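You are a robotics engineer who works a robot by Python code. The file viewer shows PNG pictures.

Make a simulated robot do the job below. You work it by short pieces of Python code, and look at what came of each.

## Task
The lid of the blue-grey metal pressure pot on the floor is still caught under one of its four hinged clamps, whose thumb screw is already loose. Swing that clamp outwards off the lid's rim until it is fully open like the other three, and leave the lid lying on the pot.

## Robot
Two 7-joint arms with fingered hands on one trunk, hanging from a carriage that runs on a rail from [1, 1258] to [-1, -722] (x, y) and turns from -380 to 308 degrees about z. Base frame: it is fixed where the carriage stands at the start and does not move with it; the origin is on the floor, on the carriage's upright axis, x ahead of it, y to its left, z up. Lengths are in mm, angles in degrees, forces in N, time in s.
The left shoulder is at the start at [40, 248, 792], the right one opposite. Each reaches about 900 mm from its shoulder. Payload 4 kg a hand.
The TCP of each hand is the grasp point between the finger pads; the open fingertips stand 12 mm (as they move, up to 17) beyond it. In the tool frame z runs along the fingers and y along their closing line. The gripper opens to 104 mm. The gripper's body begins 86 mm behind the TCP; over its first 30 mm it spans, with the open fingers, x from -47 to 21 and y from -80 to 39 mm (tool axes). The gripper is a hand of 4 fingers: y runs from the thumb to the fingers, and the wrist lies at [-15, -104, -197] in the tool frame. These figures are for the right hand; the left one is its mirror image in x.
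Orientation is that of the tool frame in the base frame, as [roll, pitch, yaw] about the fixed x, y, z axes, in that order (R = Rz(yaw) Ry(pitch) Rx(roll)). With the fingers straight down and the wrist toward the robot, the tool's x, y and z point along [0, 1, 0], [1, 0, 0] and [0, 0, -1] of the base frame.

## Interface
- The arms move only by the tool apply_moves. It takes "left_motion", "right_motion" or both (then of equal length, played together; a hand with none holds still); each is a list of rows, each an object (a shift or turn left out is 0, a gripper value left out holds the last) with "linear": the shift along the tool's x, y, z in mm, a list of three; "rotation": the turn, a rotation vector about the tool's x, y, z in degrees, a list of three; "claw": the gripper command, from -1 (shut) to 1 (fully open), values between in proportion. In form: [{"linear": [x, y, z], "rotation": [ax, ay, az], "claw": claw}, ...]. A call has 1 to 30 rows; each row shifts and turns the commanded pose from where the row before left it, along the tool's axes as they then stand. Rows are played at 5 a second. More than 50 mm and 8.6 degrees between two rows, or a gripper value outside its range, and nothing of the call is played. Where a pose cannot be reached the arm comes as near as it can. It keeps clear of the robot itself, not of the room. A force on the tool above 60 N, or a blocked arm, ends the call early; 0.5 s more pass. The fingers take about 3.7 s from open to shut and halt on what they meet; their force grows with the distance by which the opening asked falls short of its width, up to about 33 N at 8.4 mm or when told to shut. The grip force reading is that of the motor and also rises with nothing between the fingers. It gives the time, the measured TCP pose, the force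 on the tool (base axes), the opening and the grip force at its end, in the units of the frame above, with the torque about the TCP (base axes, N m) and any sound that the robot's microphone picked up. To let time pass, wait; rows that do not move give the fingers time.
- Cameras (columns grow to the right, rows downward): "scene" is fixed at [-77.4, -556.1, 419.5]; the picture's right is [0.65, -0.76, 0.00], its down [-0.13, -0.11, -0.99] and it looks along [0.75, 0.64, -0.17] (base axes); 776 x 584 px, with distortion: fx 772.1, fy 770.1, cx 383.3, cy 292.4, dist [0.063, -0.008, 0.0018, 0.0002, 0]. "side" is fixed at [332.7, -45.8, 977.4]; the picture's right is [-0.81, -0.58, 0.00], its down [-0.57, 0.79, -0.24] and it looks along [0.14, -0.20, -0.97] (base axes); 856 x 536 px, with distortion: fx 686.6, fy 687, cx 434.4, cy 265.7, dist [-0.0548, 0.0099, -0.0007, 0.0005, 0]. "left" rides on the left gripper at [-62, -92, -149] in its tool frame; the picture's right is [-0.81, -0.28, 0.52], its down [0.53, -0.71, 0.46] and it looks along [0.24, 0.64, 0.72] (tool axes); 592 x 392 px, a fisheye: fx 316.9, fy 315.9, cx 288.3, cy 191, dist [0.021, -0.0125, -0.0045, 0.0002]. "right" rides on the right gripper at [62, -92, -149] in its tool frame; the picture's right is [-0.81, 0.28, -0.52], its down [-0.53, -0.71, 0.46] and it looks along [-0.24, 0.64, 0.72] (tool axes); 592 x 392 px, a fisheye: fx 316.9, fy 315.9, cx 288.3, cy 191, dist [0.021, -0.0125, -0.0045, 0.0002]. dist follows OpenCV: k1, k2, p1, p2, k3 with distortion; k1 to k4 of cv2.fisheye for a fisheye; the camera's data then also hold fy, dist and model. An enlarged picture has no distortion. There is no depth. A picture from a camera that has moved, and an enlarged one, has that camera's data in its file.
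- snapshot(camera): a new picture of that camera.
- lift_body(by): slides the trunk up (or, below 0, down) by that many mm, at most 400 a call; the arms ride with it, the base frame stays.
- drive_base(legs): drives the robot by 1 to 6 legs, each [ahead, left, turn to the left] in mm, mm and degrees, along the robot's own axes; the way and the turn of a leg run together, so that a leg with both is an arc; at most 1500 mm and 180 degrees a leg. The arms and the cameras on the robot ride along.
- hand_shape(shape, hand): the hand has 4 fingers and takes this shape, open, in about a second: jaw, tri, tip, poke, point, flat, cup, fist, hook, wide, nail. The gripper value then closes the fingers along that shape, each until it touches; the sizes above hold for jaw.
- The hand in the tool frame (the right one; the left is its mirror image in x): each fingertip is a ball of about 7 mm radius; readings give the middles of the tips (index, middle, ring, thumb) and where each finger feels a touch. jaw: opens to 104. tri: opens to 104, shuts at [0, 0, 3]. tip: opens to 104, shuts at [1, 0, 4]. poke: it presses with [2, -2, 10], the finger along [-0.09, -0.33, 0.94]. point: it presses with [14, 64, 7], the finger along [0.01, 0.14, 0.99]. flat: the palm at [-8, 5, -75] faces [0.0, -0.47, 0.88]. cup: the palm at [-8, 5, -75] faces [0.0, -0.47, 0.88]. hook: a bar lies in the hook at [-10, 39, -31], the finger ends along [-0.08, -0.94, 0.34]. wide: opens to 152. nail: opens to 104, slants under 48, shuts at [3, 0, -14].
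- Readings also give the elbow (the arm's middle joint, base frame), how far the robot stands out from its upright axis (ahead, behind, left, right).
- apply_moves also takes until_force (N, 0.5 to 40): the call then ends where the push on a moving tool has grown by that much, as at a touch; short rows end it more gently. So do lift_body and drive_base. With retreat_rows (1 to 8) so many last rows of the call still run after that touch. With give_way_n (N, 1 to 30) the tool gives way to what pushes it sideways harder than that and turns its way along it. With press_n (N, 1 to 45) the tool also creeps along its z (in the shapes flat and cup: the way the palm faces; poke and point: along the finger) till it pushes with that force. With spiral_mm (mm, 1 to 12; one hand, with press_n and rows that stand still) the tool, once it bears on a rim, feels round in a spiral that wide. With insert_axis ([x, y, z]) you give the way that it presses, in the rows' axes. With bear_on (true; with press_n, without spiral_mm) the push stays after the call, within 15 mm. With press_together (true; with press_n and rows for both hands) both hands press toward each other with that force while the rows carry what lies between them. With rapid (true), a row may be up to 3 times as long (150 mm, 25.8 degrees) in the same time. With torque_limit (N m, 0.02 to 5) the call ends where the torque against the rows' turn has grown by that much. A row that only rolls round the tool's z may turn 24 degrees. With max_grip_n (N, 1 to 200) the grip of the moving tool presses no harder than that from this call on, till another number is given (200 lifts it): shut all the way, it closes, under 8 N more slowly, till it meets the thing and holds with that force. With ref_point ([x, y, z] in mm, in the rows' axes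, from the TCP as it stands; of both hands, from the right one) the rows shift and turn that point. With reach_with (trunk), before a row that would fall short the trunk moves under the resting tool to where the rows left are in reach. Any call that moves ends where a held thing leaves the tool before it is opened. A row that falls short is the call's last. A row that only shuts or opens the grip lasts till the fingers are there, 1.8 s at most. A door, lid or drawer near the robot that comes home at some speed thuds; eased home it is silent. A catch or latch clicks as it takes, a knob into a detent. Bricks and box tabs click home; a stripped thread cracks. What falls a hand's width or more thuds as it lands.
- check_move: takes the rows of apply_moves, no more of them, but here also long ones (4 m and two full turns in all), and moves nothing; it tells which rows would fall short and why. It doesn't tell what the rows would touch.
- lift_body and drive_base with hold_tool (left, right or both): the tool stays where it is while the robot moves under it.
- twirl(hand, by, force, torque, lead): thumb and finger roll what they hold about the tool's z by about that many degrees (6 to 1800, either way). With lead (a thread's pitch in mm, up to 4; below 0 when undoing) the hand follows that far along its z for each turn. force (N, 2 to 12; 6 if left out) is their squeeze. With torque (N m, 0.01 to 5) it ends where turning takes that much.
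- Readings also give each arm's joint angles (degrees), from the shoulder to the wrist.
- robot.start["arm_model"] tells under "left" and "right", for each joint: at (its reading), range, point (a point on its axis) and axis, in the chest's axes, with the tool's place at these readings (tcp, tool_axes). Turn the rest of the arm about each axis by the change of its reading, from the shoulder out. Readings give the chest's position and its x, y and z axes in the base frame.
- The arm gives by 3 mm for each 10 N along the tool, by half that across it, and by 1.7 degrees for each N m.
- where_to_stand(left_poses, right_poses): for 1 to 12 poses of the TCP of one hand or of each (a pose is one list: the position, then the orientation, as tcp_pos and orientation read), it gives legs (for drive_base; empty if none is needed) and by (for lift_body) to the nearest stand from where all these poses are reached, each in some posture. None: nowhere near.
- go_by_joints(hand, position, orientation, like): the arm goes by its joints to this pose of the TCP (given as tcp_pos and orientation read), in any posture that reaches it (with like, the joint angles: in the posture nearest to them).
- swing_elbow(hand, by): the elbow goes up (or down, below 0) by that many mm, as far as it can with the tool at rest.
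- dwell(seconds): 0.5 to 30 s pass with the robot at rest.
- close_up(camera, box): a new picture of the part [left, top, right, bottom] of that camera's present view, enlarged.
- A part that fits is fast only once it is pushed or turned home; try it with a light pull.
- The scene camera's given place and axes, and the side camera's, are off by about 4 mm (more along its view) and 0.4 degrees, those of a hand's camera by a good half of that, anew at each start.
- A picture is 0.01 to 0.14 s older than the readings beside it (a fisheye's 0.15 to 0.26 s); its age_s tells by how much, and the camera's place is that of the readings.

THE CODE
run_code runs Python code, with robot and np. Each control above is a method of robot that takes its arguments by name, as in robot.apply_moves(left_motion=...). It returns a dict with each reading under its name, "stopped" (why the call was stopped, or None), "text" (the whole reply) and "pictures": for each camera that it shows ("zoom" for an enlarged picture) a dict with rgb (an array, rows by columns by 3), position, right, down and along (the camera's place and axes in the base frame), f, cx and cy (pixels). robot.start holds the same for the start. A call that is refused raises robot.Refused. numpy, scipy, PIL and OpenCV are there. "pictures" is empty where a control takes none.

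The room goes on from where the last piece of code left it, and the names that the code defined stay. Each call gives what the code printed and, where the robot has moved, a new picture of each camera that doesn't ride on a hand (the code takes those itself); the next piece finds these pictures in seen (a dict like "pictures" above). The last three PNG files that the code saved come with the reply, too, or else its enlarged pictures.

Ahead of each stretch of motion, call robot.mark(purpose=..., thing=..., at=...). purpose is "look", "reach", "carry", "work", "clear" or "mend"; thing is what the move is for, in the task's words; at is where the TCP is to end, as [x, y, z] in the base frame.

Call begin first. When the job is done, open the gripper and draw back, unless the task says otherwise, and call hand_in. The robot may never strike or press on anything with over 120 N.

Request:
begin()

```text
The code runs in /workdir/runs/start0.
time_s: 0.0
left_tcp_pos: [457.9, 25.0, 406.8]
left_orientation: [180.0, 0.0, 90.0]
left_contact_force: [0.7, 0.0, -0.8]
left_wrist_torque: [0.01, -0.02, 0.0]
left_grip_width: 103.5
left_gripper_force: 0.1
left_shape: jaw
left_fingertips: [[-6.5, 57.9, 3.4], [10.9, 59.3, 4.0], [28.1, 60.4, -0.4], [-0.2, -59.0, 1.6]]
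left_joint angles: [13.5, 11.3, -44.0, 113.9, -8.5, -89.3, 44.6]
left_elbow: [135.1, 289.2, 483.1]
right_tcp_pos: [345.0, -304.3, 417.2]
right_orientation: [-179.9, 0.1, 90.1]
right_contact_force: [-0.1, -0.1, -0.4]
right_wrist_torque: [0.02, -0.03, 0.03]
right_grip_width: 103.7
right_gripper_force: 0.0
right_shape: jaw
right_fingertips: [[5.6, 58.4, 2.5], [-11.2, 58.7, 4.5], [-28.3, 58.8, -0.1], [0.1, -58.9, 2.3]]
right_joint angles: [-38.0, 47.4, 7.7, 142.6, 20.7, -64.7, 35.8]
right_elbow: [-69.2, -490.2, 601.9]
trunk travel left (down, up): [-74.0, 689.0]
robot x, y, heading: [0.4, 0.5, -0.1]
stands out: [535.0, 147.0, 363.0, 573.0]
chest position: [-0.1, 0.0, 791.6]
chest axes: [[1.0, 0.0, 0.0], [0.0, 1.0, 0.0], [0.0, 0.0, 1.0]]
at 0 s; pictures: scene, side
```

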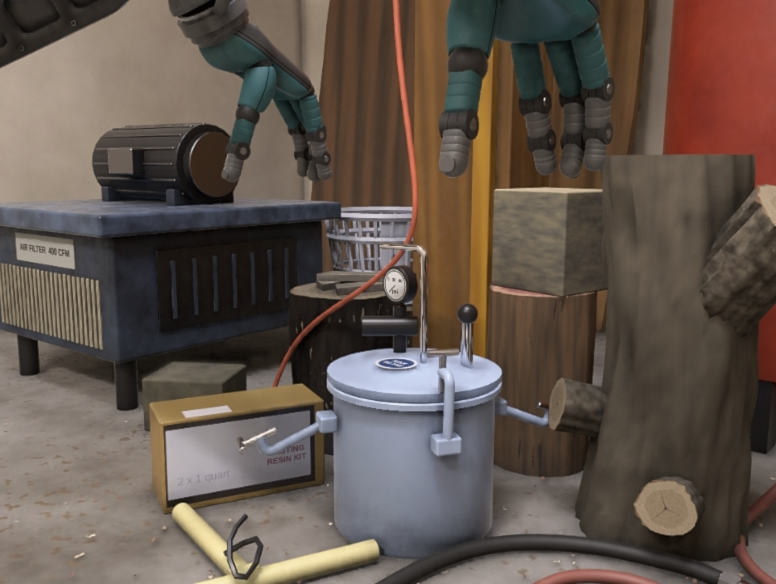

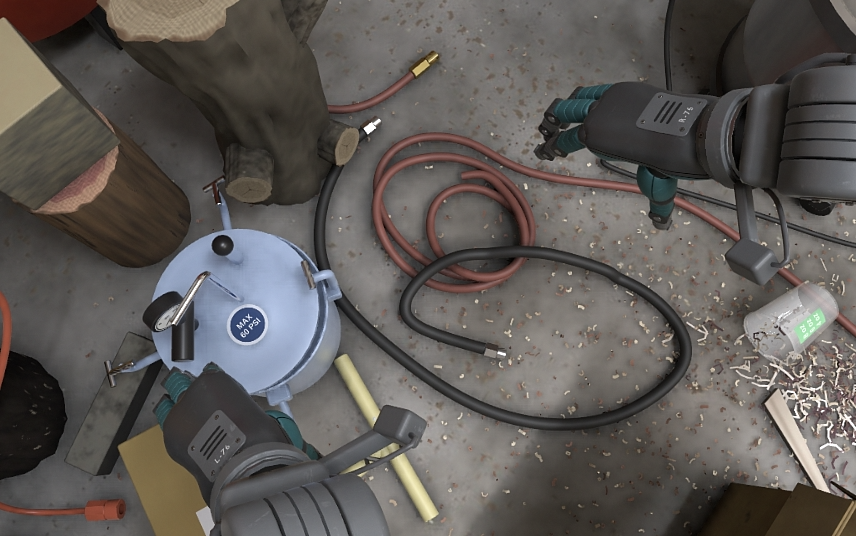

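```python
from PIL import Image
print(robot.start.keys())
print(robot.start['pictures'].keys())
z1=robot.close_up(camera='scene', box=[390,320,510,470])
z2=robot.close_up(camera='side', box=[280,235,370,325])
z3=robot.close_up(camera='scene', box=[220,380,360,480])
for i,z in enumerate([z1,z2,z3]):
    p=z['pictures']['zoom']; print({k:(v if k!='rgb' else v.shape) for k,v in p.items()})
    Image.fromarray(p['rgb']).save(f'z{i+1}.png')
```

```text
dict_keys(['stopped', 'text', 'time_s', 'left_tcp_pos', 'left_orientation', 'left_contact_force', 'left_wrist_torque', 'left_grip_width', 'left_gripper_force', 'left_shape', 'left_fingertips', 'left_joint angles', 'left_elbow', 'right_tcp_pos', 'right_orientation', 'right_contact_force', 'right_wrist_torque', 'right_grip_width', 'right_gripper_force', 'right_shape', 'right_fingertips', 'right_joint angles', 'right_elbow', 'trunk travel left (down, up)', 'robot x, y, heading', 'stands out', 'chest position', 'chest axes', 'pictures', 'arm_model'])
dict_keys(['scene', 'right', 'left', 'side'])
{'position': array([ -77.4, -556.1,  419.5]), 'right': array([ 0.6471, -0.7624,  0.    ]), 'down': array([-0.1275, -0.1082, -0.9859]), 'along': array([ 0.7517,  0.638 , -0.1672]), 'f': 3009.2, 'cx': 128.5, 'cy': -107.4, 'age_s': 0.089, 'rgb': (584, 776, 3)}
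{'position': array([332.7, -45.8, 977.4]), 'right': array([-0.8115, -0.5843,  0.    ]), 'down': array([-0.5667,  0.7871, -0.2434]), 'along': array([ 0.1422, -0.1975, -0.9699]), 'f': 4081.7, 'cx': 1080.1, 'cy': 182.8, 'age_s': 0.1, 'rgb': (537, 856, 3)}
{'position': array([ -77.4, -556.1,  419.5]), 'right': array([ 0.6471, -0.7624,  0.    ]), 'down': array([-0.1275, -0.1082, -0.9859]), 'along': array([ 0.7517,  0.638 , -0.1672]), 'f': 4296.0, 'cx': 905.0, 'cy': -472.3, 'age_s': 0.089, 'rgb': (584, 776, 3)}
at 0 s; pictures: z1.png, z2.png, z3.png
```

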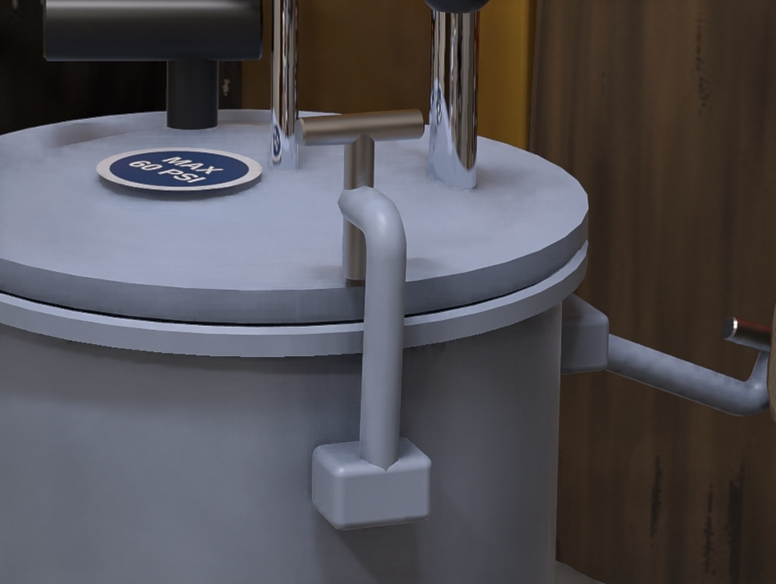

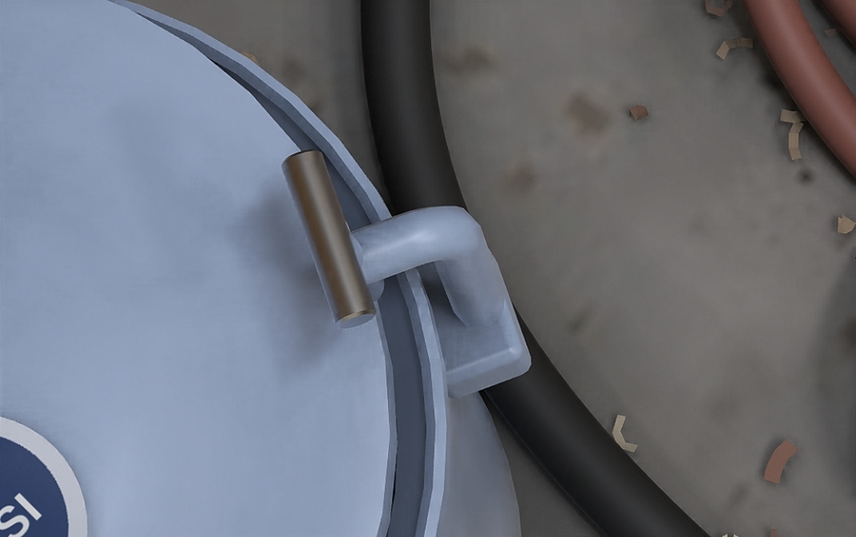

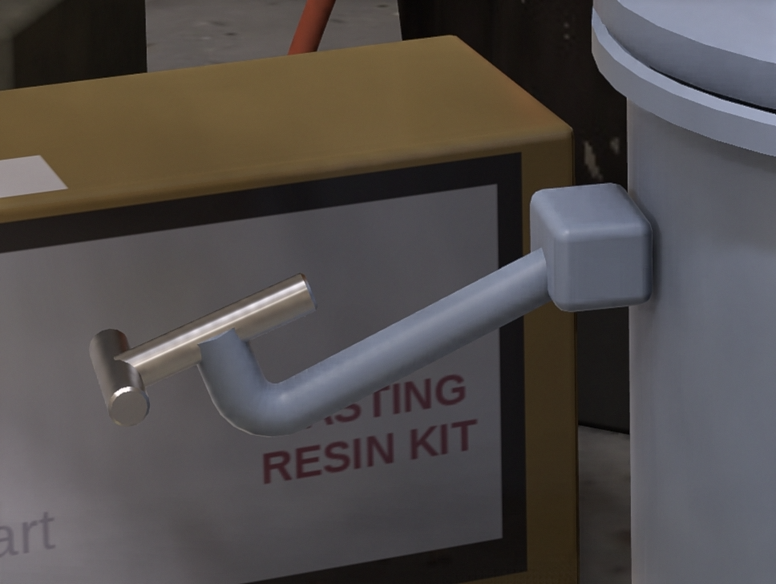

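```python
import cv2
def ray(p,u,v):
    if 'dist' in p and p['dist'] is not None:
        K=np.array([[p['f'],0,p['cx']],[0,p.get('fy',p['f']),p['cy']],[0,0,1.]])
        d=np.array(p['dist'],float)
        pt=np.array([[[u,v]]],float)
        if len(d)==4: x,y=cv2.fisheye.undistortPoints(pt,K,d)[0,0]
        else: x,y=cv2.undistortPoints(pt,K,d)[0,0]
    else:
        x=(u-p['cx'])/p['f']; y=(v-p['cy'])/p['f']
    r=np.array(p['along'])+x*np.array(p['right'])+y*np.array(p['down'])
    return np.array(p['position'],float), r/np.linalg.norm(r)
def tri(*rs):
    A=np.zeros((3,3));b=np.zeros(3)
    for o,d in rs:
        M=np.eye(3)-np.outer(d,d);A+=M;b+=M@o
    x=np.linalg.solve(A,b)
    return x,[round(float(np.linalg.norm(np.cross(x-o,d))),1) for o,d in rs]
def proj(p,X):
    X=np.atleast_2d(X)-np.array(p['position'])
    c=np.stack([X@np.array(p['right']),X@np.array(p['down']),X@np.array(p['along'])],1)
    if 'dist' in p and p['dist'] is not None:
        K=np.array([[p['f'],0,p['cx']],[0,p.get('fy',p['f']),p['cy']],[0,0,1.]])
        d=np.array(p['dist'],float)
        if len(d)==4: return cv2.fisheye.projectPoints(c.reshape(-1,1,3),np.zeros(3),np.zeros(3),K,d)[0].reshape(-1,2)
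        return cv2.projectPoints(c,np.zeros(3),np.zeros(3),K,d)[0].reshape(-1,2)
    return np.stack([p['cx']+p['f']*c[:,0]/c[:,2],p['cy']+p['f']*c[:,1]/c[:,2]],1)
np.set_printoptions(precision=1,suppress=True)
P1,P2,P3=[z['pictures']['zoom'] for z in (z1,z2,z3)]
for n,a,b in [('T left end',(301,131),(355,316)),('T right end',(421,123),(304,158)),('bend',(385,225),(462,230)),('block top outer left',(335,478),(520,355)),('rod base',(379,458),(482,305))]:
    print(n,tri(ray(P1,*a),ray(P2,*b)))
S=robot.start['pictures']
print(tri(ray(S['scene'],467,313),ray(S['side'],222,245)),'ball')
print(tri(ray(S['scene'],396,364),ray(S['side'],248,324)),'label')
for c in ('left','right'):
    Image.fromarray(S[c]['rgb']).resize((1184,784),Image.LANCZOS).save(c+'.png')
z4=robot.close_up(camera='side', box=[80,160,400,440]); P4=z4['pictures']['zoom']
Image.fromarray(P4['rgb']).save('z4.png')
print(robot.start['arm_model'])
```

```text
T left end (array([536.9, -96.5, 226.8]), [2.0, 2.0])
T right end (array([ 564.1, -115.2,  226.8]), [1.6, 1.6])
bend (array([ 536.4, -123.7,  206.5]), [1.7, 1.7])
block top outer left (array([ 527.5, -116. ,  139.1]), [2.3, 2.3])
rod base (array([ 540.3, -120.1,  141.8]), [1.7, 1.7])
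(array([641.8, -73.6, 250.5]), [2.7, 2.7]) ball
(array([579.9, -20.7, 194.1]), [2.9, 2.9]) label
{'left': {'at': [13.45, 11.28, -44.03, 113.91, -8.54, -89.32, 44.62], 'range': [[-66.0, 170.0], [-23.0, 147.0], [-147.0, 147.0], [2.0, 144.0], [-164.0, 164.0], [-115.0, 115.0], [-172.0, 172.0]], 'point': [[40.0, 176.5, 0.0], [40.0, 248.3, 0.0], [62.2, 267.3, -92.8], [136.5, 290.8, -308.4], [216.8, 208.8, -287.7], [354.4, 40.9, -187.6], [387.5, 40.9, -231.6]], 'axis': [[0.0, -1.0, 0.0], [0.9726, 0.0, 0.2326], [-0.2281, -0.1957, 0.9538], [-0.6432, -0.7051, -0.2985], [-0.5757, 0.7024, -0.4186], [-0.5611, -0.7118, -0.4225], [-0.6015, 0.0, 0.7989]], 'slides': [False, False, False, False, False, False, False], 'tcp': [458.7, 25.9, -384.9], 'tool_axes': [[0.0, 1.0, 0.0], [1.0, 0.0, -0.0004], [-0.0004, 0.0, -1.0]]}, 'right': {'at': [-38.02, 47.44, 7.69, 142.61, 20.65, -64.72, 35.79], 'range': [[-66.0, 170.0], [-23.0, 147.0], [-147.0, 147.0], [2.0, 144.0], [-164.0, 164.0], [-115.0, 115.0], [-172.0, 172.0]], 'point': [[40.0, -176.5, 0.0], [40.0, -248.3, 0.0], [-0.6, -320.0, -51.8], [-69.3, -490.1, -189.3], [38.2, -446.4, -201.0], [239.4, -319.6, -177.1], [272.5, -319.6, -221.1]], 'axis': [[0.0, -1.0, 0.0], [-0.7878, 0.0, 0.6159], [-0.4166, -0.7366, -0.5329], [0.3441, -0.6703, 0.6575], [0.8419, 0.5303, 0.0999], [0.4686, -0.8103, 0.3519], [0.6015, 0.0009, -0.7989]], 'slides': [False, False, False, False, False, False, False], 'tcp': [343.8, -304.5, -374.4], 'tool_axes': [[-0.0017, 1.0, -0.0001], [1.0, 0.0017, -0.0004], [-0.0004, -0.0001, -1.0]]}}
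at 0 s; pictures: left.png, right.png, z4.png
```

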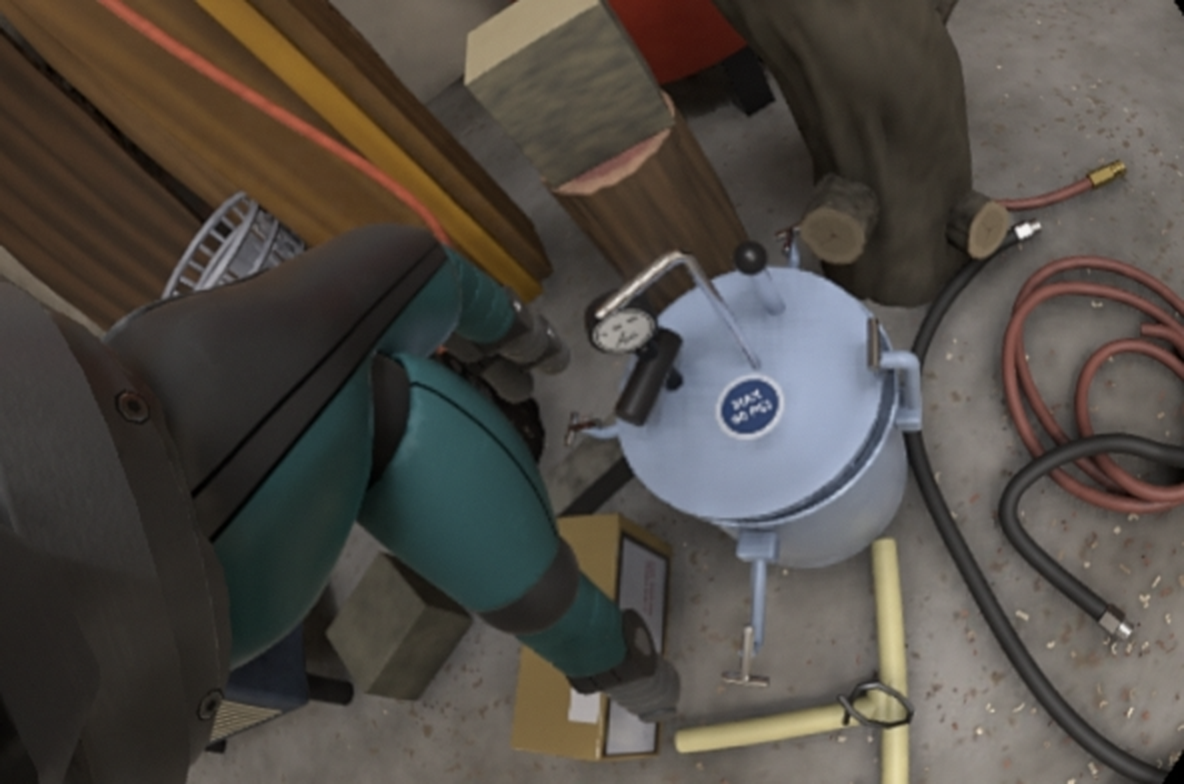

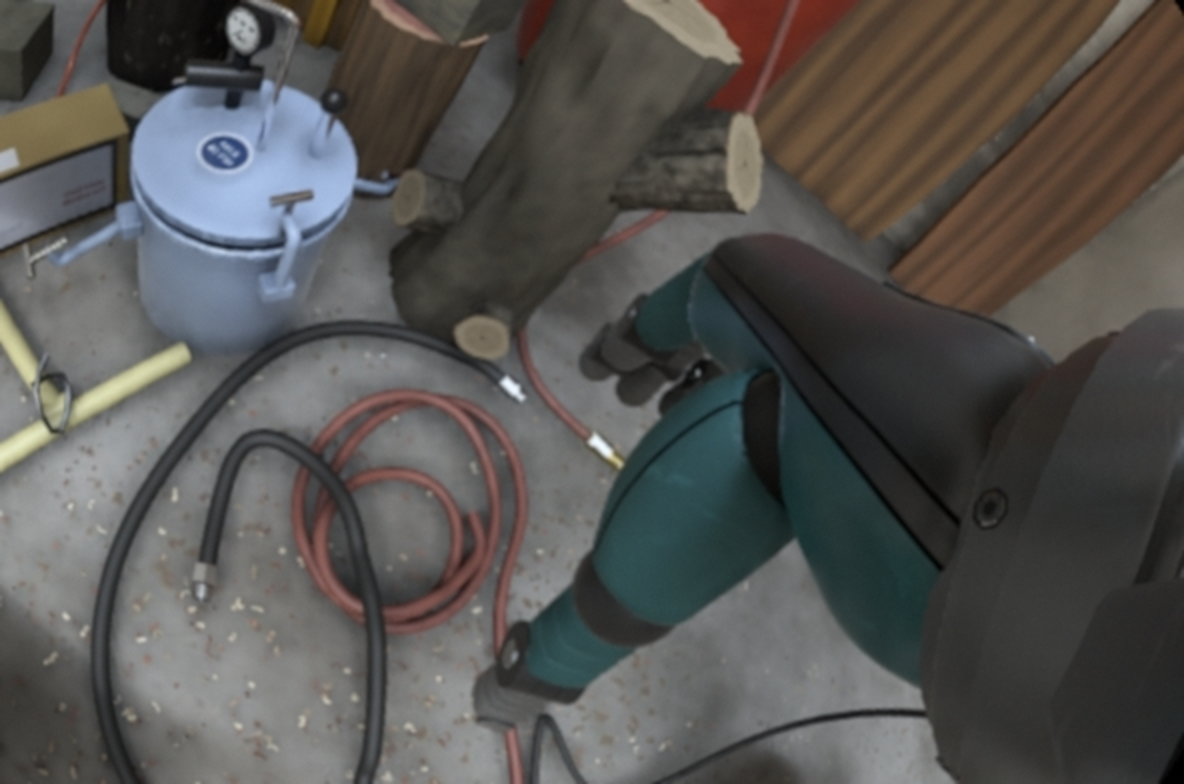

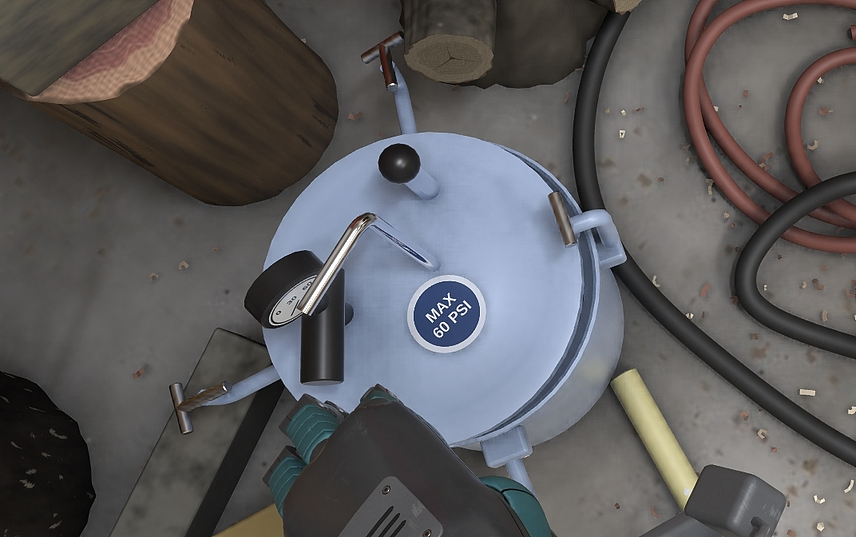

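```python
z5=robot.close_up(camera='left', box=[400,140,490,230]); P5=z5['pictures']['zoom']
z6=robot.close_up(camera='right', box=[100,80,190,165]); P6=z6['pictures']['zoom']
z7=robot.close_up(camera='left', box=[330,255,430,355]); P7=z7['pictures']['zoom']
for i,p in ((5,P5),(6,P6),(7,P7)):
    Image.fromarray(p['rgb']).save(f'z{i}.png'); print({k:(v if k!='rgb' else v.shape) for k,v in p.items()})
```

```text
{'position': array([367.9, -34.4, 555.9]), 'right': array([-0.3, -0.8, -0.5]), 'down': array([-0.7,  0.5, -0.5]), 'along': array([ 0.6,  0.2, -0.7]), 'f': 1583.1, 'cx': -580.8, 'cy': 331.1, 'age_s': 0.235, 'rgb': (592, 592, 3)}
{'position': array([ 252. , -243.2,  567. ]), 'right': array([ 0.3, -0.8,  0.5]), 'down': array([-0.7, -0.5, -0.5]), 'along': array([ 0.6, -0.2, -0.7]), 'f': 1544.4, 'cx': 1087.2, 'cy': 682.9, 'age_s': 0.243, 'rgb': (592, 592, 3)}
{'position': array([367.9, -34.4, 555.9]), 'right': array([-0.3, -0.8, -0.5]), 'down': array([-0.7,  0.5, -0.5]), 'along': array([ 0.6,  0.2, -0.7]), 'f': 1454.5, 'cx': -186.1, 'cy': -300.4, 'age_s': 0.235, 'rgb': (592, 592, 3)}
at 0 s; pictures: z5.png, z6.png, z7.png
```

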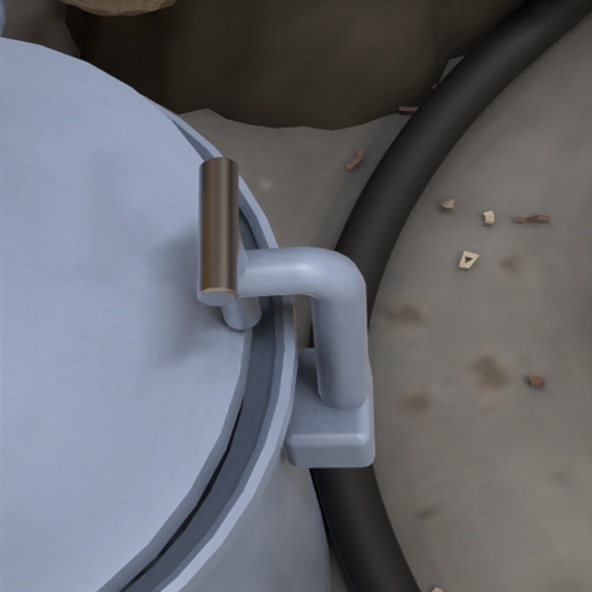

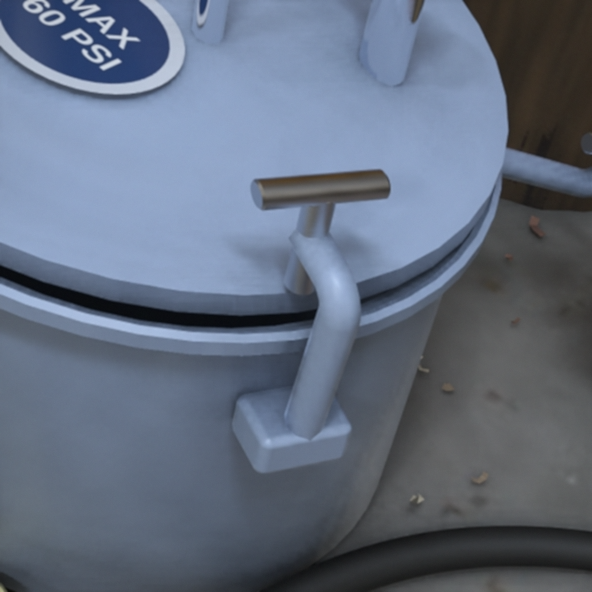

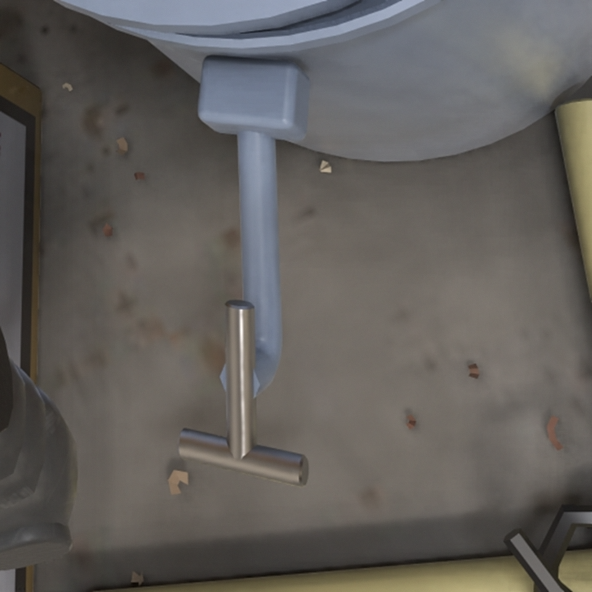

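```python
pts={
'Tl':[(P1,301,131),(P2,355,316),(P5,217,296),(P6,258,194)],
'Tr':[(P1,421,123),(P2,304,158),(P5,219,165),(P6,385,183)],
'screw bottom':[(P1,357,278),(P5,241,320),(P6,299,286)],
'rod base':[(P1,379,458),(P2,482,305),(P5,343,397),(P6,305,424)],
'bend':[(P1,385,225),(P2,462,230),(P5,335,280),(P6,337,300)],
'arm end':[(P1,356,203),(P6,311,242),(P5,232,272)],
'oT near':[(P3,129,406),(P7,304,470)],
'oT far':[(P3,107,345),(P7,183,443)],
'o screw end':[(P3,306,293),(P7,239,305)],
'o rod at block':[(P3,547,273),(P7,257,135)],
'o bend':[(P3,262,408),(P7,264,362)],
}
X={}
for n,l in pts.items():
    X[n],e=tri(*[ray(*q) for q in l]); print(n,X[n],e)
# lid rim circle from side picture at guessed height
def onz(p,u,v,z):
    o,d=ray(p,u,v); return o+d*(z-o[2])/d[2]
def circ(Q):
    Q=np.array(Q);A=np.c_[2*Q[:,:2],np.ones(len(Q))];s=np.linalg.lstsq(A,(Q[:,:2]**2).sum(1),rcond=None)[0]
    return s[:2],np.sqrt(s[2]+s[0]**2+s[1]**2)
print(circ([onz(P4,u,v,190) for u,v in [(420,131),(340,156),(280,222),(263,265),(268,350),(290,392),(582,275),(565,355),(520,411),(540,177),(480,140)]]))
# log stub
print('stub',tri(ray(S['scene'],557,404),ray(S['side'],249,188),ray(S['left'],416,118),ray(S['right'],204,99)))
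print('stub2',tri(ray(S['scene'],665,507),ray(S['side'],346,146),ray(S['left'],494,114),ray(S['right'],241,168)))
print('tube end',tri(ray(S['scene'],378,550),ray(S['side'],341,358),ray(S['left'],442,270)))
print('pipe bend',tri(ray(S['scene'],421,249),ray(S['side'],205,274),ray(S['left'],339,128)))
```

```text
Tl [540.2 -96.1 225.9] [3.6, 2.6, 4.3, 3.1]
Tr [ 567.6 -114.6  226. ] [3.1, 2.9, 4.5, 3.1]
screw bottom [ 556.5 -103.1  182.8] [3.7, 2.3, 3.9]
rod base [ 544.5 -119.3  140.4] [3.4, 3.4, 4.6, 3.3]
bend [ 540.6 -121.9  205.2] [2.6, 4.1, 5.0, 2.4]
arm end [ 555.8 -103.9  204. ] [4.5, 4.2, 3.3]
oT near [431.8  66.6 113.2] [4.8, 4.8]
oT far [449.4  94.6 113.8] [4.9, 4.9]
o screw end [471.9  60.4 126.8] [4.6, 4.6]
o rod at block [511.3  33.6 126.7] [3.7, 3.7]
o bend [462.2  65.  104.3] [3.5, 3.5]
(array([607.1, -25.8]), np.float64(99.7045818797949))
stub (array([ 710.4, -155.1,  143.7]), [4.0, 4.2, 4.5, 2.5])
stub2 (array([ 671.9, -294.8,   75.9]), [2.5, 4.4, 5.1, 0.6])
tube end (array([506.6, -55.7,  12.1]), [2.2, 4.1, 5.6])
pipe bend (array([605.6, -35.6, 324.9]), [3.4, 4.5, 2.7])
at 0 s; pictures: none, as the robot has not moved
```

```python
from scipy.optimize import least_squares
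from scipy.spatial.transform import Rotation as Rot
z8=robot.close_up(camera='side', box=[90,335,180,400]); P8=z8['pictures']['zoom']
z9=robot.close_up(camera='side', box=[175,165,265,260]); P9=z9['pictures']['zoom']
z10=robot.close_up(camera='left', box=[270,180,340,250]); P10=z10['pictures']['zoom']
for i,p in ((8,P8),(9,P9),(10,P10)): Image.fromarray(p['rgb']).save(f'z{i}.png')
```

```text
at 0 s; pictures: z8.png, z9.png, z10.png
```

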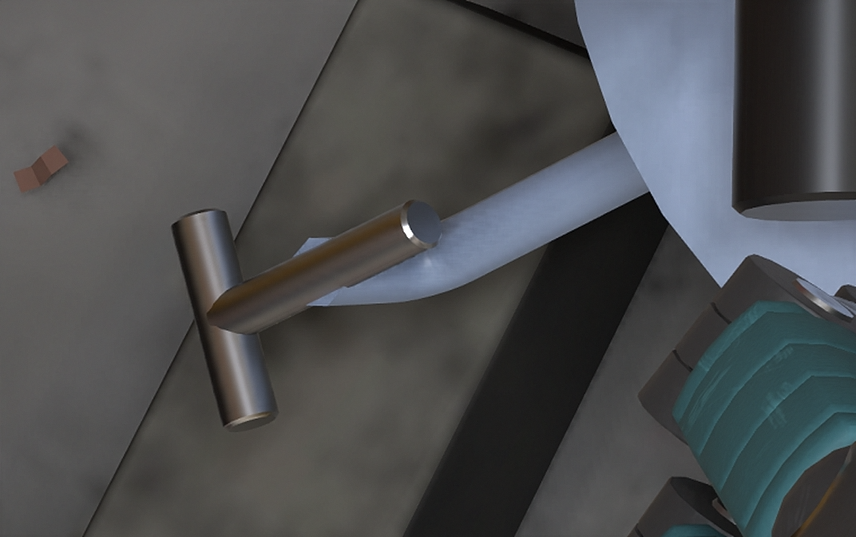

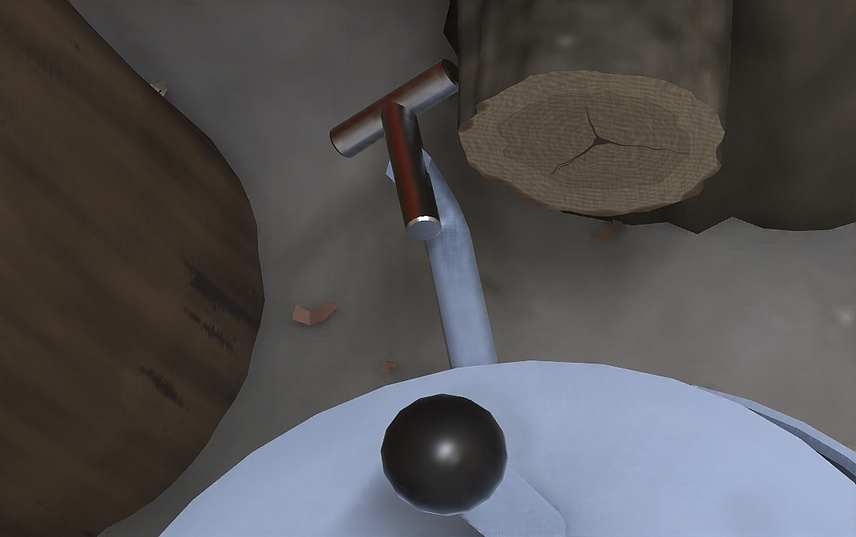

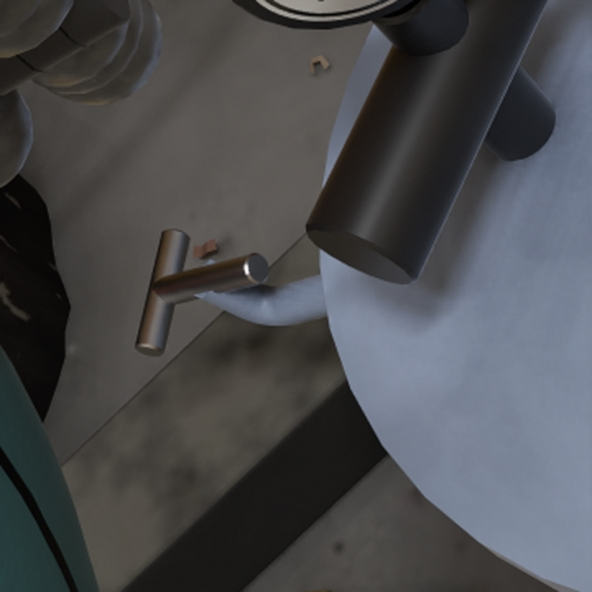

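```python
camof={id(P1):0,id(P3):0,id(P2):1,id(P4):1,id(P8):1,id(P9):1,id(P5):2,id(P7):2,id(P10):2,id(P6):3}
def adj(p,c):
    R=Rot.from_rotvec(np.radians(c[3:])).as_matrix(); q=dict(p)
    q['position']=np.array(p['position'])+c[:3]
    for k in ('right','down','along'): q[k]=R@np.array(p[k])
    return q
# params: cx,cy,az,Rh,zh,open,closed,a(inward offset),hT,hS,half,hrod
def cp(m,k,loc,ang=None):
    az=np.radians(m[2]+90*k); o=np.array([np.cos(az),np.sin(az),0]); t=np.array([-o[1],o[0],0]); z=np.array([0,0,1.])
    a=np.radians((m[6] if k==0 else m[5]) if ang is None else ang)
    r,s,h=loc
    return np.array([m[0],m[1],m[4]])+o*(m[3]+r*np.cos(a)+h*np.sin(a))+t*s+z*(-r*np.sin(a)+h*np.cos(a))
def loc(m,n):
    return {'T-':(-m[7],-m[10],m[8]),'T+':(-m[7],m[10],m[8]),'S':(-m[7],0,m[9]),'rb':(0,0,m[11]),'ro':(0,0,m[12]),'bend':(-2.5,0,m[13])}[n]
obs=[(0,'T-',pts['Tl']),(0,'T+',pts['Tr']),(0,'S',pts['screw bottom']),(0,'rb',pts['rod base']),(0,'bend',pts['bend']),
(-1,'T+',pts['oT near']),(-1,'T-',pts['oT far']),(-1,'S',pts['o screw end']),(-1,'ro',pts['o rod at block']),(-1,'bend',pts['o bend']),
(2,'T-',[(P8,198,219),(P10,175,236)]),(2,'T+',[(P8,250,422),(P10,150,350)]),(2,'S',[(P8,423,223),(P10,256,268)]),
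(1,'T-',[(P9,451,73)]),(1,'T+',[(P9,339,143)]),(1,'S',[(P9,424,229)])]
def res(x):
    m=x[:14];C=x[14:].reshape(4,6);r=[]
    for k,n,l in obs:
        W=cp(m,k,loc(m,n))
        for p,u,v in l:
            q=adj(p,C[camof[id(p)]]);d=np.linalg.norm(W-q['position'])
            r+=list((proj(q,W)[0]-[u,v])*d/p['f']/(1.2 if n in('bend','rb','ro') else .4))
    for i in range(4):
        s=1 if i<2 else .55
        r+=list(C[i,:3]/(3*s))+list(C[i,3:]/(.3*s))
    return np.array(r)
x0=np.r_[606,-30,-123,108,131,110,0,18,95,52,16.5,10,10,73,np.zeros(24)]
sol=least_squares(res,x0);m=sol.x[:14];C=sol.x[14:].reshape(4,6)
np.set_printoptions(precision=2,suppress=True)
print(m);print(np.sqrt(np.diag(np.linalg.inv(sol.jac.T@sol.jac)))[:14]);print(C,np.sqrt(np.mean(sol.fun**2)))
Tc=lambda a:cp(m,0,(-m[7],0,m[8]),a)
print(Tc(m[6]),Tc(m[5]),cp(m,0,(0,0,0)))
```

```text
[ 608.29  -31.13 -123.04  105.25  128.56  111.47    2.21   19.04   92.14
   51.25   16.56    6.85    8.1    69.63]
[2.1  1.62 0.15 0.62 2.65 0.41 0.35 0.41 0.55 0.46 0.12 1.   0.84 0.74]
[[ 5.17  1.63 -4.6   0.26  0.14 -0.5 ]
 [ 1.78  2.38  0.85 -0.09 -0.27  0.13]
 [-3.75 -1.41  2.06 -0.01 -0.23 -0.04]
 [ 1.65  0.2  -0.93  0.11 -0.09 -0.01]] 1.9533734449407212
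[ 559.33 -106.4   221.36] [ 500.34 -197.08  112.55] [ 550.9  -119.36  128.56]
at 0 s; pictures: none, as the robot has not moved
```

```python
def loc2(m,n,e):
    ph=np.radians(e[0]);dh=e[1]
    if n in('T-','T+'):
        s=1 if n=='T+' else -1
        return (-m[7]+s*m[10]*np.sin(ph),s*m[10]*np.cos(ph),m[8]+dh)
    if n=='S': return (-m[7],0,m[9]+dh)
    return loc(m,n)
def res2(x,show=False):
    m=x[:14];C=x[14:38].reshape(4,6);E=x[38:].reshape(4,2);r=[]
    for k,n,l in obs:
        W=cp(m,k,loc2(m,n,E[k]))
        for p,u,v in l:
            q=adj(p,C[camof[id(p)]]);d=np.linalg.norm(W-q['position'])
            e=(proj(q,W)[0]-[u,v])*d/p['f']
            if show: print(k,n,camof[id(p)],e)
            r+=list(e/(1.2 if n in('bend','rb','ro') else .4))
    for i in range(4):
        s=1 if i<2 else .55
        r+=list(C[i,:3]/(3*s))+list(C[i,3:]/(.3*s))
    r+=list(E[:,1]/5)+[E[0,1]*10]
    return np.array(r)
sol=least_squares(res2,np.r_[x0,np.zeros(8)]);m=sol.x[:14];C=sol.x[14:38].reshape(4,6);E=sol.x[38:].reshape(4,2)
print(m);print(np.sqrt(np.diag(np.linalg.inv(sol.jac.T@sol.jac)))[:14]);print(C,E,np.sqrt(np.mean(sol.fun**2)))
res2(sol.x,True)
print(Tc(m[6]),Tc(m[5]),cp(m,0,(0,0,0)))
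```

```text
[ 609.64  -29.76 -123.05  107.41  122.79  111.12    1.61   19.64   95.89
   54.9    16.77   10.39    5.82   70.1 ]
[2.15 1.66 0.15 0.72 2.75 0.42 0.37 0.43 0.78 0.72 0.13 1.15 0.92 0.74]
[[ 3.1  -0.34 -4.19  0.02  0.11 -0.41]
 [ 3.88  1.14  0.69  0.06 -0.15  0.18]
 [-2.85 -0.48  1.59 -0.   -0.1  -0.03]
 [ 0.74  0.24 -0.53  0.07 -0.05 -0.02]] [[ 0.8   0.01]
 [16.43 -6.25]
 [ 0.1  -5.44]
 [ 0.98 -5.48]] 1.1372238239958883
0 T- 0 [0.04 0.38]
0 T- 1 [0.39 0.09]
0 T- 2 [0.14 0.36]
0 T- 3 [0.2  0.16]
0 T+ 0 [-0.29  0.16]
0 T+ 1 [-0.04 -0.32]
0 T+ 2 [0.45 0.73]
0 T+ 3 [-0.16  0.49]
0 S 0 [ 0.15 -0.6 ]
0 S 2 [-0.4 -0.9]
0 S 3 [ 0.02 -0.71]
0 rb 0 [0.53 0.39]
0 rb 1 [-0.26 -0.74]
0 rb 2 [ 0.45 -1.04]
0 rb 3 [-0.11  0.48]
0 bend 0 [-0.62  4.06]
0 bend 1 [-5.81  1.55]
0 bend 2 [-5.06  0.59]
0 bend 3 [-0.59 -0.05]
-1 T+ 0 [-0.1   0.61]
-1 T+ 2 [0.22 0.57]
-1 T- 0 [-0.04  0.48]
-1 T- 2 [0.24 0.44]
-1 S 0 [ 0.68 -1.43]
-1 S 2 [ 0.1  -0.49]
-1 ro 0 [-0.36  0.26]
-1 ro 2 [ 0.  -0.4]
-1 bend 0 [-3.18 -0.51]
-1 bend 2 [-1.33  0.74]
2 T- 1 [-0.04  0.21]
2 T- 2 [ 0.16 -0.22]
2 T+ 1 [0.28 0.08]
2 T+ 2 [-0.27 -0.08]
2 S 1 [-0.25 -0.08]
2 S 2 [ 0.01 -0.48]
1 T- 1 [ 0.41 -0.12]
1 T+ 1 [0.2  0.13]
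1 S 1 [-0.34 -0.12]
[ 560.3  -105.6   219.19] [ 498.42 -200.7   106.55] [ 551.06 -119.79  122.79]
at 0 s; pictures: none, as the robot has not moved
```

```python
def res3(x,show=False):
    m=x[:14];C=x[14:38].reshape(4,6);E=x[38:46].reshape(4,2);r=[]
    for k,n,l in obs:
        lc=loc2(m,n,E[k])
        if n=='bend': lc=(x[46],0,m[13])
        if n in('rb','ro'): lc=((x[46]+2.5)*lc[2]/m[13],0,lc[2])
        W=cp(m,k,lc)
        for p,u,v in l:
            q=adj(p,C[camof[id(p)]]);d=np.linalg.norm(W-q['position'])
            e=(proj(q,W)[0]-[u,v])*d/p['f']
            r+=list(e/(1.2 if n in('bend','rb','ro') else .4))
    for i in range(4):
        s=1 if i<2 else .55
        r+=list(C[i,:3]/(3*s))+list(C[i,3:]/(.3*s))
    r+=list(E[:,1]/5)+[E[0,1]*10]
    return np.array(r)
sol=least_squares(res3,np.r_[x0,np.zeros(9)]);m=sol.x[:14];C=sol.x[14:38].reshape(4,6);E=sol.x[38:46].reshape(4,2)
print(m,sol.x[46]);print(np.sqrt(np.diag(np.linalg.inv(sol.jac.T@sol.jac)))[:14]);print(C,E,np.sqrt(np.mean(sol.fun**2)))
print(Tc(m[6]),Tc(m[5]),cp(m,0,(0,0,0)))
az=np.radians(m[2]);O=np.array([np.cos(az),np.sin(az),0]);Tn=np.array([-O[1],O[0],0]);Z=np.array([0,0,1.])
def Rt(tilt):
    t=np.radians(tilt); z=-Z*np.cos(t)-O*np.sin(t); return np.c_[np.cross(Tn,z),Tn,z]
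def pose(r,h='right'): return np.array(r[h+'_tcp_pos'],float),Rot.from_euler('xyz',r[h+'_orientation'],degrees=True).as_matrix()
def rows(p,R,L):
    out=[]
    for it in L:
        q,Q=it[:2]
        d={'linear':[float(v) for v in R.T@(q-p)],'rotation':[float(v) for v in Rot.from_matrix(R.T@Q).as_rotvec(degrees=True)]}
        if len(it)>2: d['claw']=float(it[2])
        out.append(d);p,R=q,Q
    return out
p0,R0=pose(robot.start)
for t0,t1 in ((20,20),(30,30),(30,50)):
    L=[(Tc(0)-Rt(t0)[:,2]*50,Rt(t0))]+[(Tc(a),Rt(t0+(t1-t0)*a/111)) for a in np.linspace(0,111,8)]
    print(t0,t1,robot.check_move(right_motion=rows(p0,R0,L))['text'])
```

```text
[ 609.48  -29.43 -123.1   106.17  123.94  110.2     0.36   16.09   94.8
   54.08   16.79    8.38    7.71   71.63] 4.195528294010116
[2.14 1.66 0.15 0.74 2.75 0.44 0.4  0.61 0.78 0.72 0.13 1.2  0.95 0.77]
[[ 2.47 -0.85 -3.31 -0.23  0.03 -0.32]
 [ 4.03  1.55  0.23  0.03 -0.11  0.18]
 [-2.28 -0.5   1.35  0.01  0.03 -0.06]
 [ 0.32  0.29 -0.41  0.02 -0.03  0.01]] [[ 0.74  0.  ]
 [16.7  -2.2 ]
 [ 0.11 -2.04]
 [ 0.92 -2.05]] 0.8096413450616219
[ 559.96 -105.38  218.84] [ 499.87 -197.55  106.3 ] [ 551.5  -118.36  123.94]
20 20 every row is in reach
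right fingertips at the last pose, as now bent (base frame): [[551.0, -223.0, 105.0], [544.0, -237.0, 99.0], [534.0, -251.0, 96.0], [450.0, -164.0, 104.0]]
30 30 every row is in reach
right fingertips at the last pose, as now bent (base frame): [[551.0, -223.0, 106.0], [545.0, -235.0, 97.0], [535.0, -249.0, 92.0], [450.0, -164.0, 104.0]]
30 50 every row is in reach
right fingertips at the last pose, as now bent (base frame): [[551.0, -223.0, 109.0], [547.0, -232.0, 95.0], [539.0, -244.0, 85.0], [451.0, -163.0, 105.0]]
at 0 s; pictures: scene, side
```

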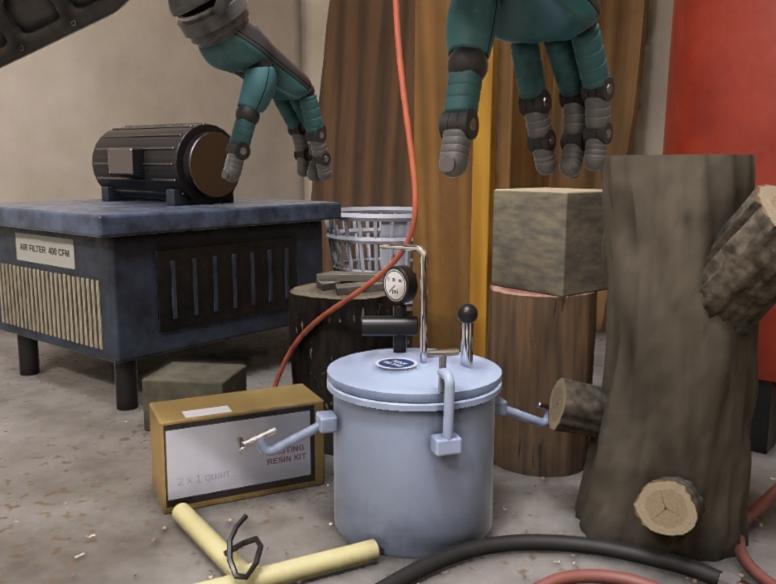

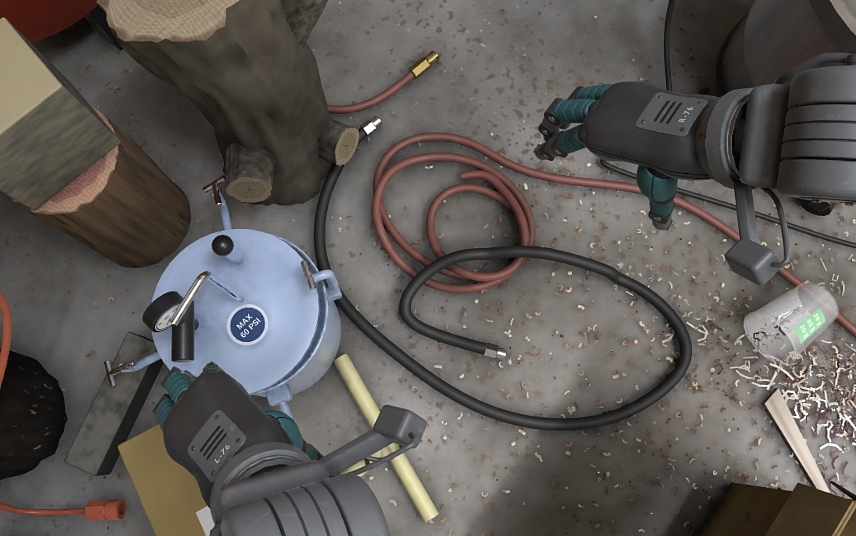

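```python
from scipy.spatial.transform import Slerp
T0=np.array([558,-105.4,221.5])
Rg=Rt(30)
pre=T0-Rg@np.array([1,0,4+38.])
def path(p0,R0,p1,R1,n,ctrl=None,c0=None,c1=None):
    sl=Slerp([0,1],Rot.from_matrix([R0,R1]));L=[]
    for i in range(1,n+1):
        u=i/n;s=u*u*(3-2*u)
        q=p0+(p1-p0)*s if ctrl is None else (1-s)**2*p0+2*s*(1-s)*ctrl+s*s*p1
        it=(q,sl(s).as_matrix())
        if c1 is not None: it+=(c0+(c1-c0)*min(1,u*1.3),)
        L.append(it)
    return L
L=path(p0,R0,pre,Rg,14,ctrl=pre-Rg[:,2]*110,c0=1,c1=0.0)
pl,Rl=pose(robot.start,'left'); lt=pl+np.array(robot.start['left_fingertips'])@Rl.T
for q,Q,c in L:
    cam=q+Q@[62,-92,-149]; w=q+Q@[-15,-104,-197]
    print(q,cam,w,np.linalg.norm(lt-cam,axis=1).min().round(), q+Q@[-47,74,-20])
print(lt)
print('log top edge',[onz(S['side'],u,v,435) for u,v in ((100,5),(125,40),(180,41),(215,33),(240,0))])
print(tri(ray(S['scene'],603,155),ray(S['side'],110,25)))
print(robot.check_move(right_motion=rows(p0,R0,L))['text'])
```

```text
[ 349.96 -300.4   415.31] [ 258.29 -238.65  564.62] [ 245.76 -315.84  612.17] 339.0 [ 423.64 -347.99  435.08]
[ 363.51 -289.67  409.95] [ 272.33 -228.92  559.97] [ 257.72 -306.78  605.82] 323.0 [ 435.95 -339.36  429.16]
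[ 383.42 -273.77  401.53] [ 292.92 -214.61  552.58] [ 275.1  -293.31  595.78] 300.0 [ 453.86 -326.59  419.78]
[ 407.27 -254.44  390.39] [ 317.54 -197.4   542.72] [ 295.63 -276.89  582.44] 274.0 [ 475.   -311.12  407.26]
[ 432.74 -233.39  376.94] [ 343.78 -178.91  530.65] [ 317.1  -258.91  566.23] 246.0 [ 497.13 -294.32  391.95]
[ 457.78 -212.12  361.62] [ 369.48 -160.55  516.71] [ 337.66 -240.6   547.66] 218.0 [ 518.31 -277.38  374.31]
[ 480.77 -191.9   344.96] [ 392.95 -143.48  501.33] [ 355.85 -223.    527.38] 194.0 [ 537.06 -261.3   354.95]
[ 500.57 -173.68  327.61] [ 413.01 -128.51  485.09] [ 370.77 -206.91  506.21] 173.0 [ 552.42 -246.81  334.6 ]
[ 516.56 -158.1   310.31] [ 429.05 -116.08  468.7 ] [ 382.03 -192.88  485.08] 157.0 [ 564.   -234.38  314.19]
[ 528.61 -145.46  293.94] [ 440.98 -106.38  453.01] [ 389.75 -181.25  465.07] 146.0 [ 571.92 -224.25  294.77]
[ 537.   -135.83  279.44] [449.13 -99.28 438.98] [ 394.42 -172.17  447.37] 138.0 [ 576.69 -216.49  277.52]
[ 542.3  -129.09  267.83] [454.16 -94.52 427.67] [ 396.83 -165.65  433.22] 131.0 [ 579.13 -211.01  263.68]
[ 545.15 -125.08  260.14] [456.81 -91.8  420.13] [ 397.81 -161.67  423.85] 126.0 [ 580.12 -207.73  254.5 ]
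[ 546.06 -123.72  257.37] [457.63 -90.9  417.41] [ 398.05 -160.31  420.48] 125.0 [ 580.35 -206.61  251.19]
[[515.8  18.5 403.4]
 [517.2  35.9 402.8]
 [518.3  53.1 407.2]
 [398.9  24.8 405.2]]
log top edge [array([ 806.55, -176.84,  435.  ]), array([ 762.02, -163.25,  435.  ]), array([ 719.79, -191.43,  435.  ]), array([ 699.01, -215.97,  435.  ]), array([ 702.69, -255.39,  435.  ])]
(array([ 785.1 , -163.28,  429.04]), [5.3, 5.3])
every row is in reach
right fingertips at the last pose, as now bent (base frame): [[597.0, -150.0, 259.0], [590.0, -162.0, 250.0], [581.0, -176.0, 245.0], [496.0, -90.0, 257.0]]
at 0 s; pictures: scene, side
```

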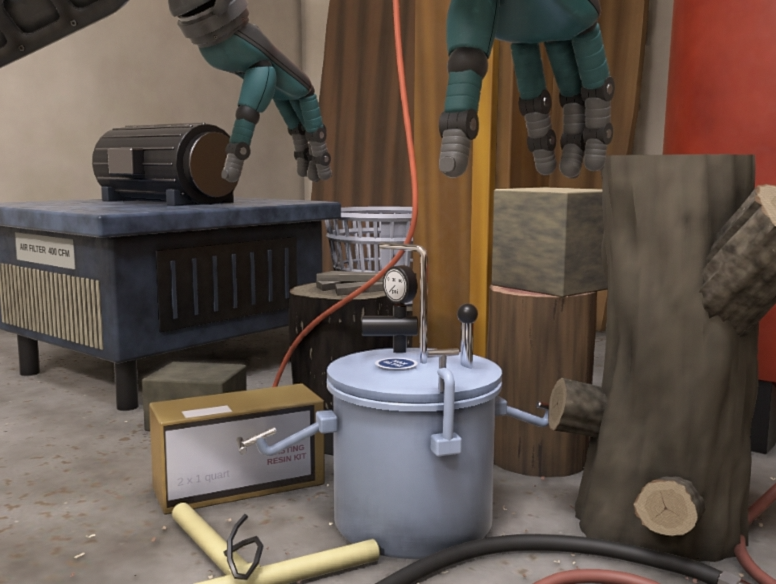

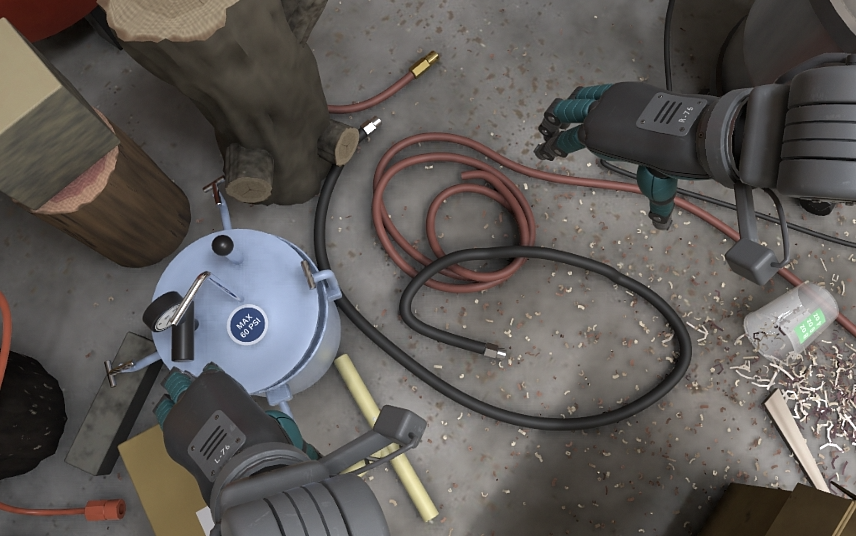

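```python
robot.mark(purpose='reach',thing='the closed hinged clamp',at=[float(v) for v in T0-Rg@np.array([1,0,4.])])
r=robot.hand_shape(shape='tip',hand='right'); print(r['right_fingertips'])
p0,R0=pose(r)
L=path(p0,R0,pre,Rg,14,ctrl=pre-Rg[:,2]*110,c0=1,c1=0.0)
r=robot.apply_moves(right_motion=rows(p0,R0,L)); print(r['text'])
cmd=(pre.copy(),Rg.copy())
def look(tag,W,half=(60,50,70)):
    out={}
    for c,h in zip(('scene','side','right'),half):
        s=robot.snapshot(camera=c)['pictures'][c]; u,v=proj(s,W)[0]; H,Wd=s['rgb'].shape[:2]
        z=robot.close_up(camera=c,box=[int(max(0,u-h)),int(max(0,v-h)),int(min(Wd,u+h)),int(min(H,v+h))])['pictures']['zoom']
        Image.fromarray(z['rgb']).save(f'{tag}_{c}.png'); out[c]=z
    return out
A=look('a',(T0+pre)/2)
p,R=pose(r); tips=p+np.array(r['right_fingertips'])@R.T
for c in A: print(c,proj(A[c],tips),proj(A[c],T0))
```

```text
[[1.4, 58.6, 3.0], [-8.7, -3.9, -42.3], [-24.9, -7.2, -50.0], [0.1, -58.9, 2.3]]
time_s: 4.4
left_tcp_pos: [457.7, 25.1, 406.7]
left_orientation: [180.0, 0.0, 90.0]
left_contact_force: [0.4, -0.3, -0.3]
left_wrist_torque: [-0.01, 0.01, -0.02]
left_grip_width: 103.5
left_gripper_force: 0.0
left_shape: jaw
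left_fingertips: [[-6.5, 57.9, 3.4], [10.9, 59.3, 4.0], [28.1, 60.4, -0.4], [-0.2, -59.0, 1.6]]
left_joint angles: [13.4, 11.3, -44.0, 113.9, -8.5, -89.3, 44.6]
left_elbow: [135.7, 289.8, 485.6]
right_tcp_pos: [544.9, -124.0, 259.0]
right_orientation: [-179.8, -30.1, 56.9]
right_contact_force: [0.5, 0.2, 0.0]
right_wrist_torque: [0.02, 0.0, 0.01]
right_grip_width: 52.4
right_gripper_force: 0.1
right_shape: tip
right_fingertips: [[0.7, 32.4, 3.3], [-9.0, -4.1, -46.4], [-24.9, -7.0, -56.1], [1.1, -33.9, 3.1]]
right_joint angles: [2.0, 12.4, -25.9, 90.1, -12.8, -45.8, 79.5]
right_elbow: [78.8, -303.6, 475.1]
right joints allow a turn about the tool's z of: [50.0, -350.0]
trunk travel left (down, up): [-74.0, 689.0]
robot x, y, heading: [0.4, 0.5, -0.1]
stands out: [588.0, 94.0, 363.0, 377.0]
chest position: [-0.2, 0.1, 791.7]
chest axes: [[1.0, 0.0, -0.0001], [0.0, 1.0, 0.0001], [0.0001, -0.0001, 1.0]]
scene [[551.84 212.98]
 [455.17  66.78]
 [478.97  81.23]
 [251.54 229.48]] [[372.15 363.16]]
side [[410.12  96.51]
 [598.03 147.78]
 [693.57 127.05]
 [514.21 391.42]] [[395.9  310.81]]
right [[419.68  82.91]
 [626.61 184.58]
 [780.31 243.06]
 [290.9  456.08]] [[249.31 310.7 ]]
at 4 s; pictures: scene, side, a_scene.png, a_side.png, a_right.png
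```

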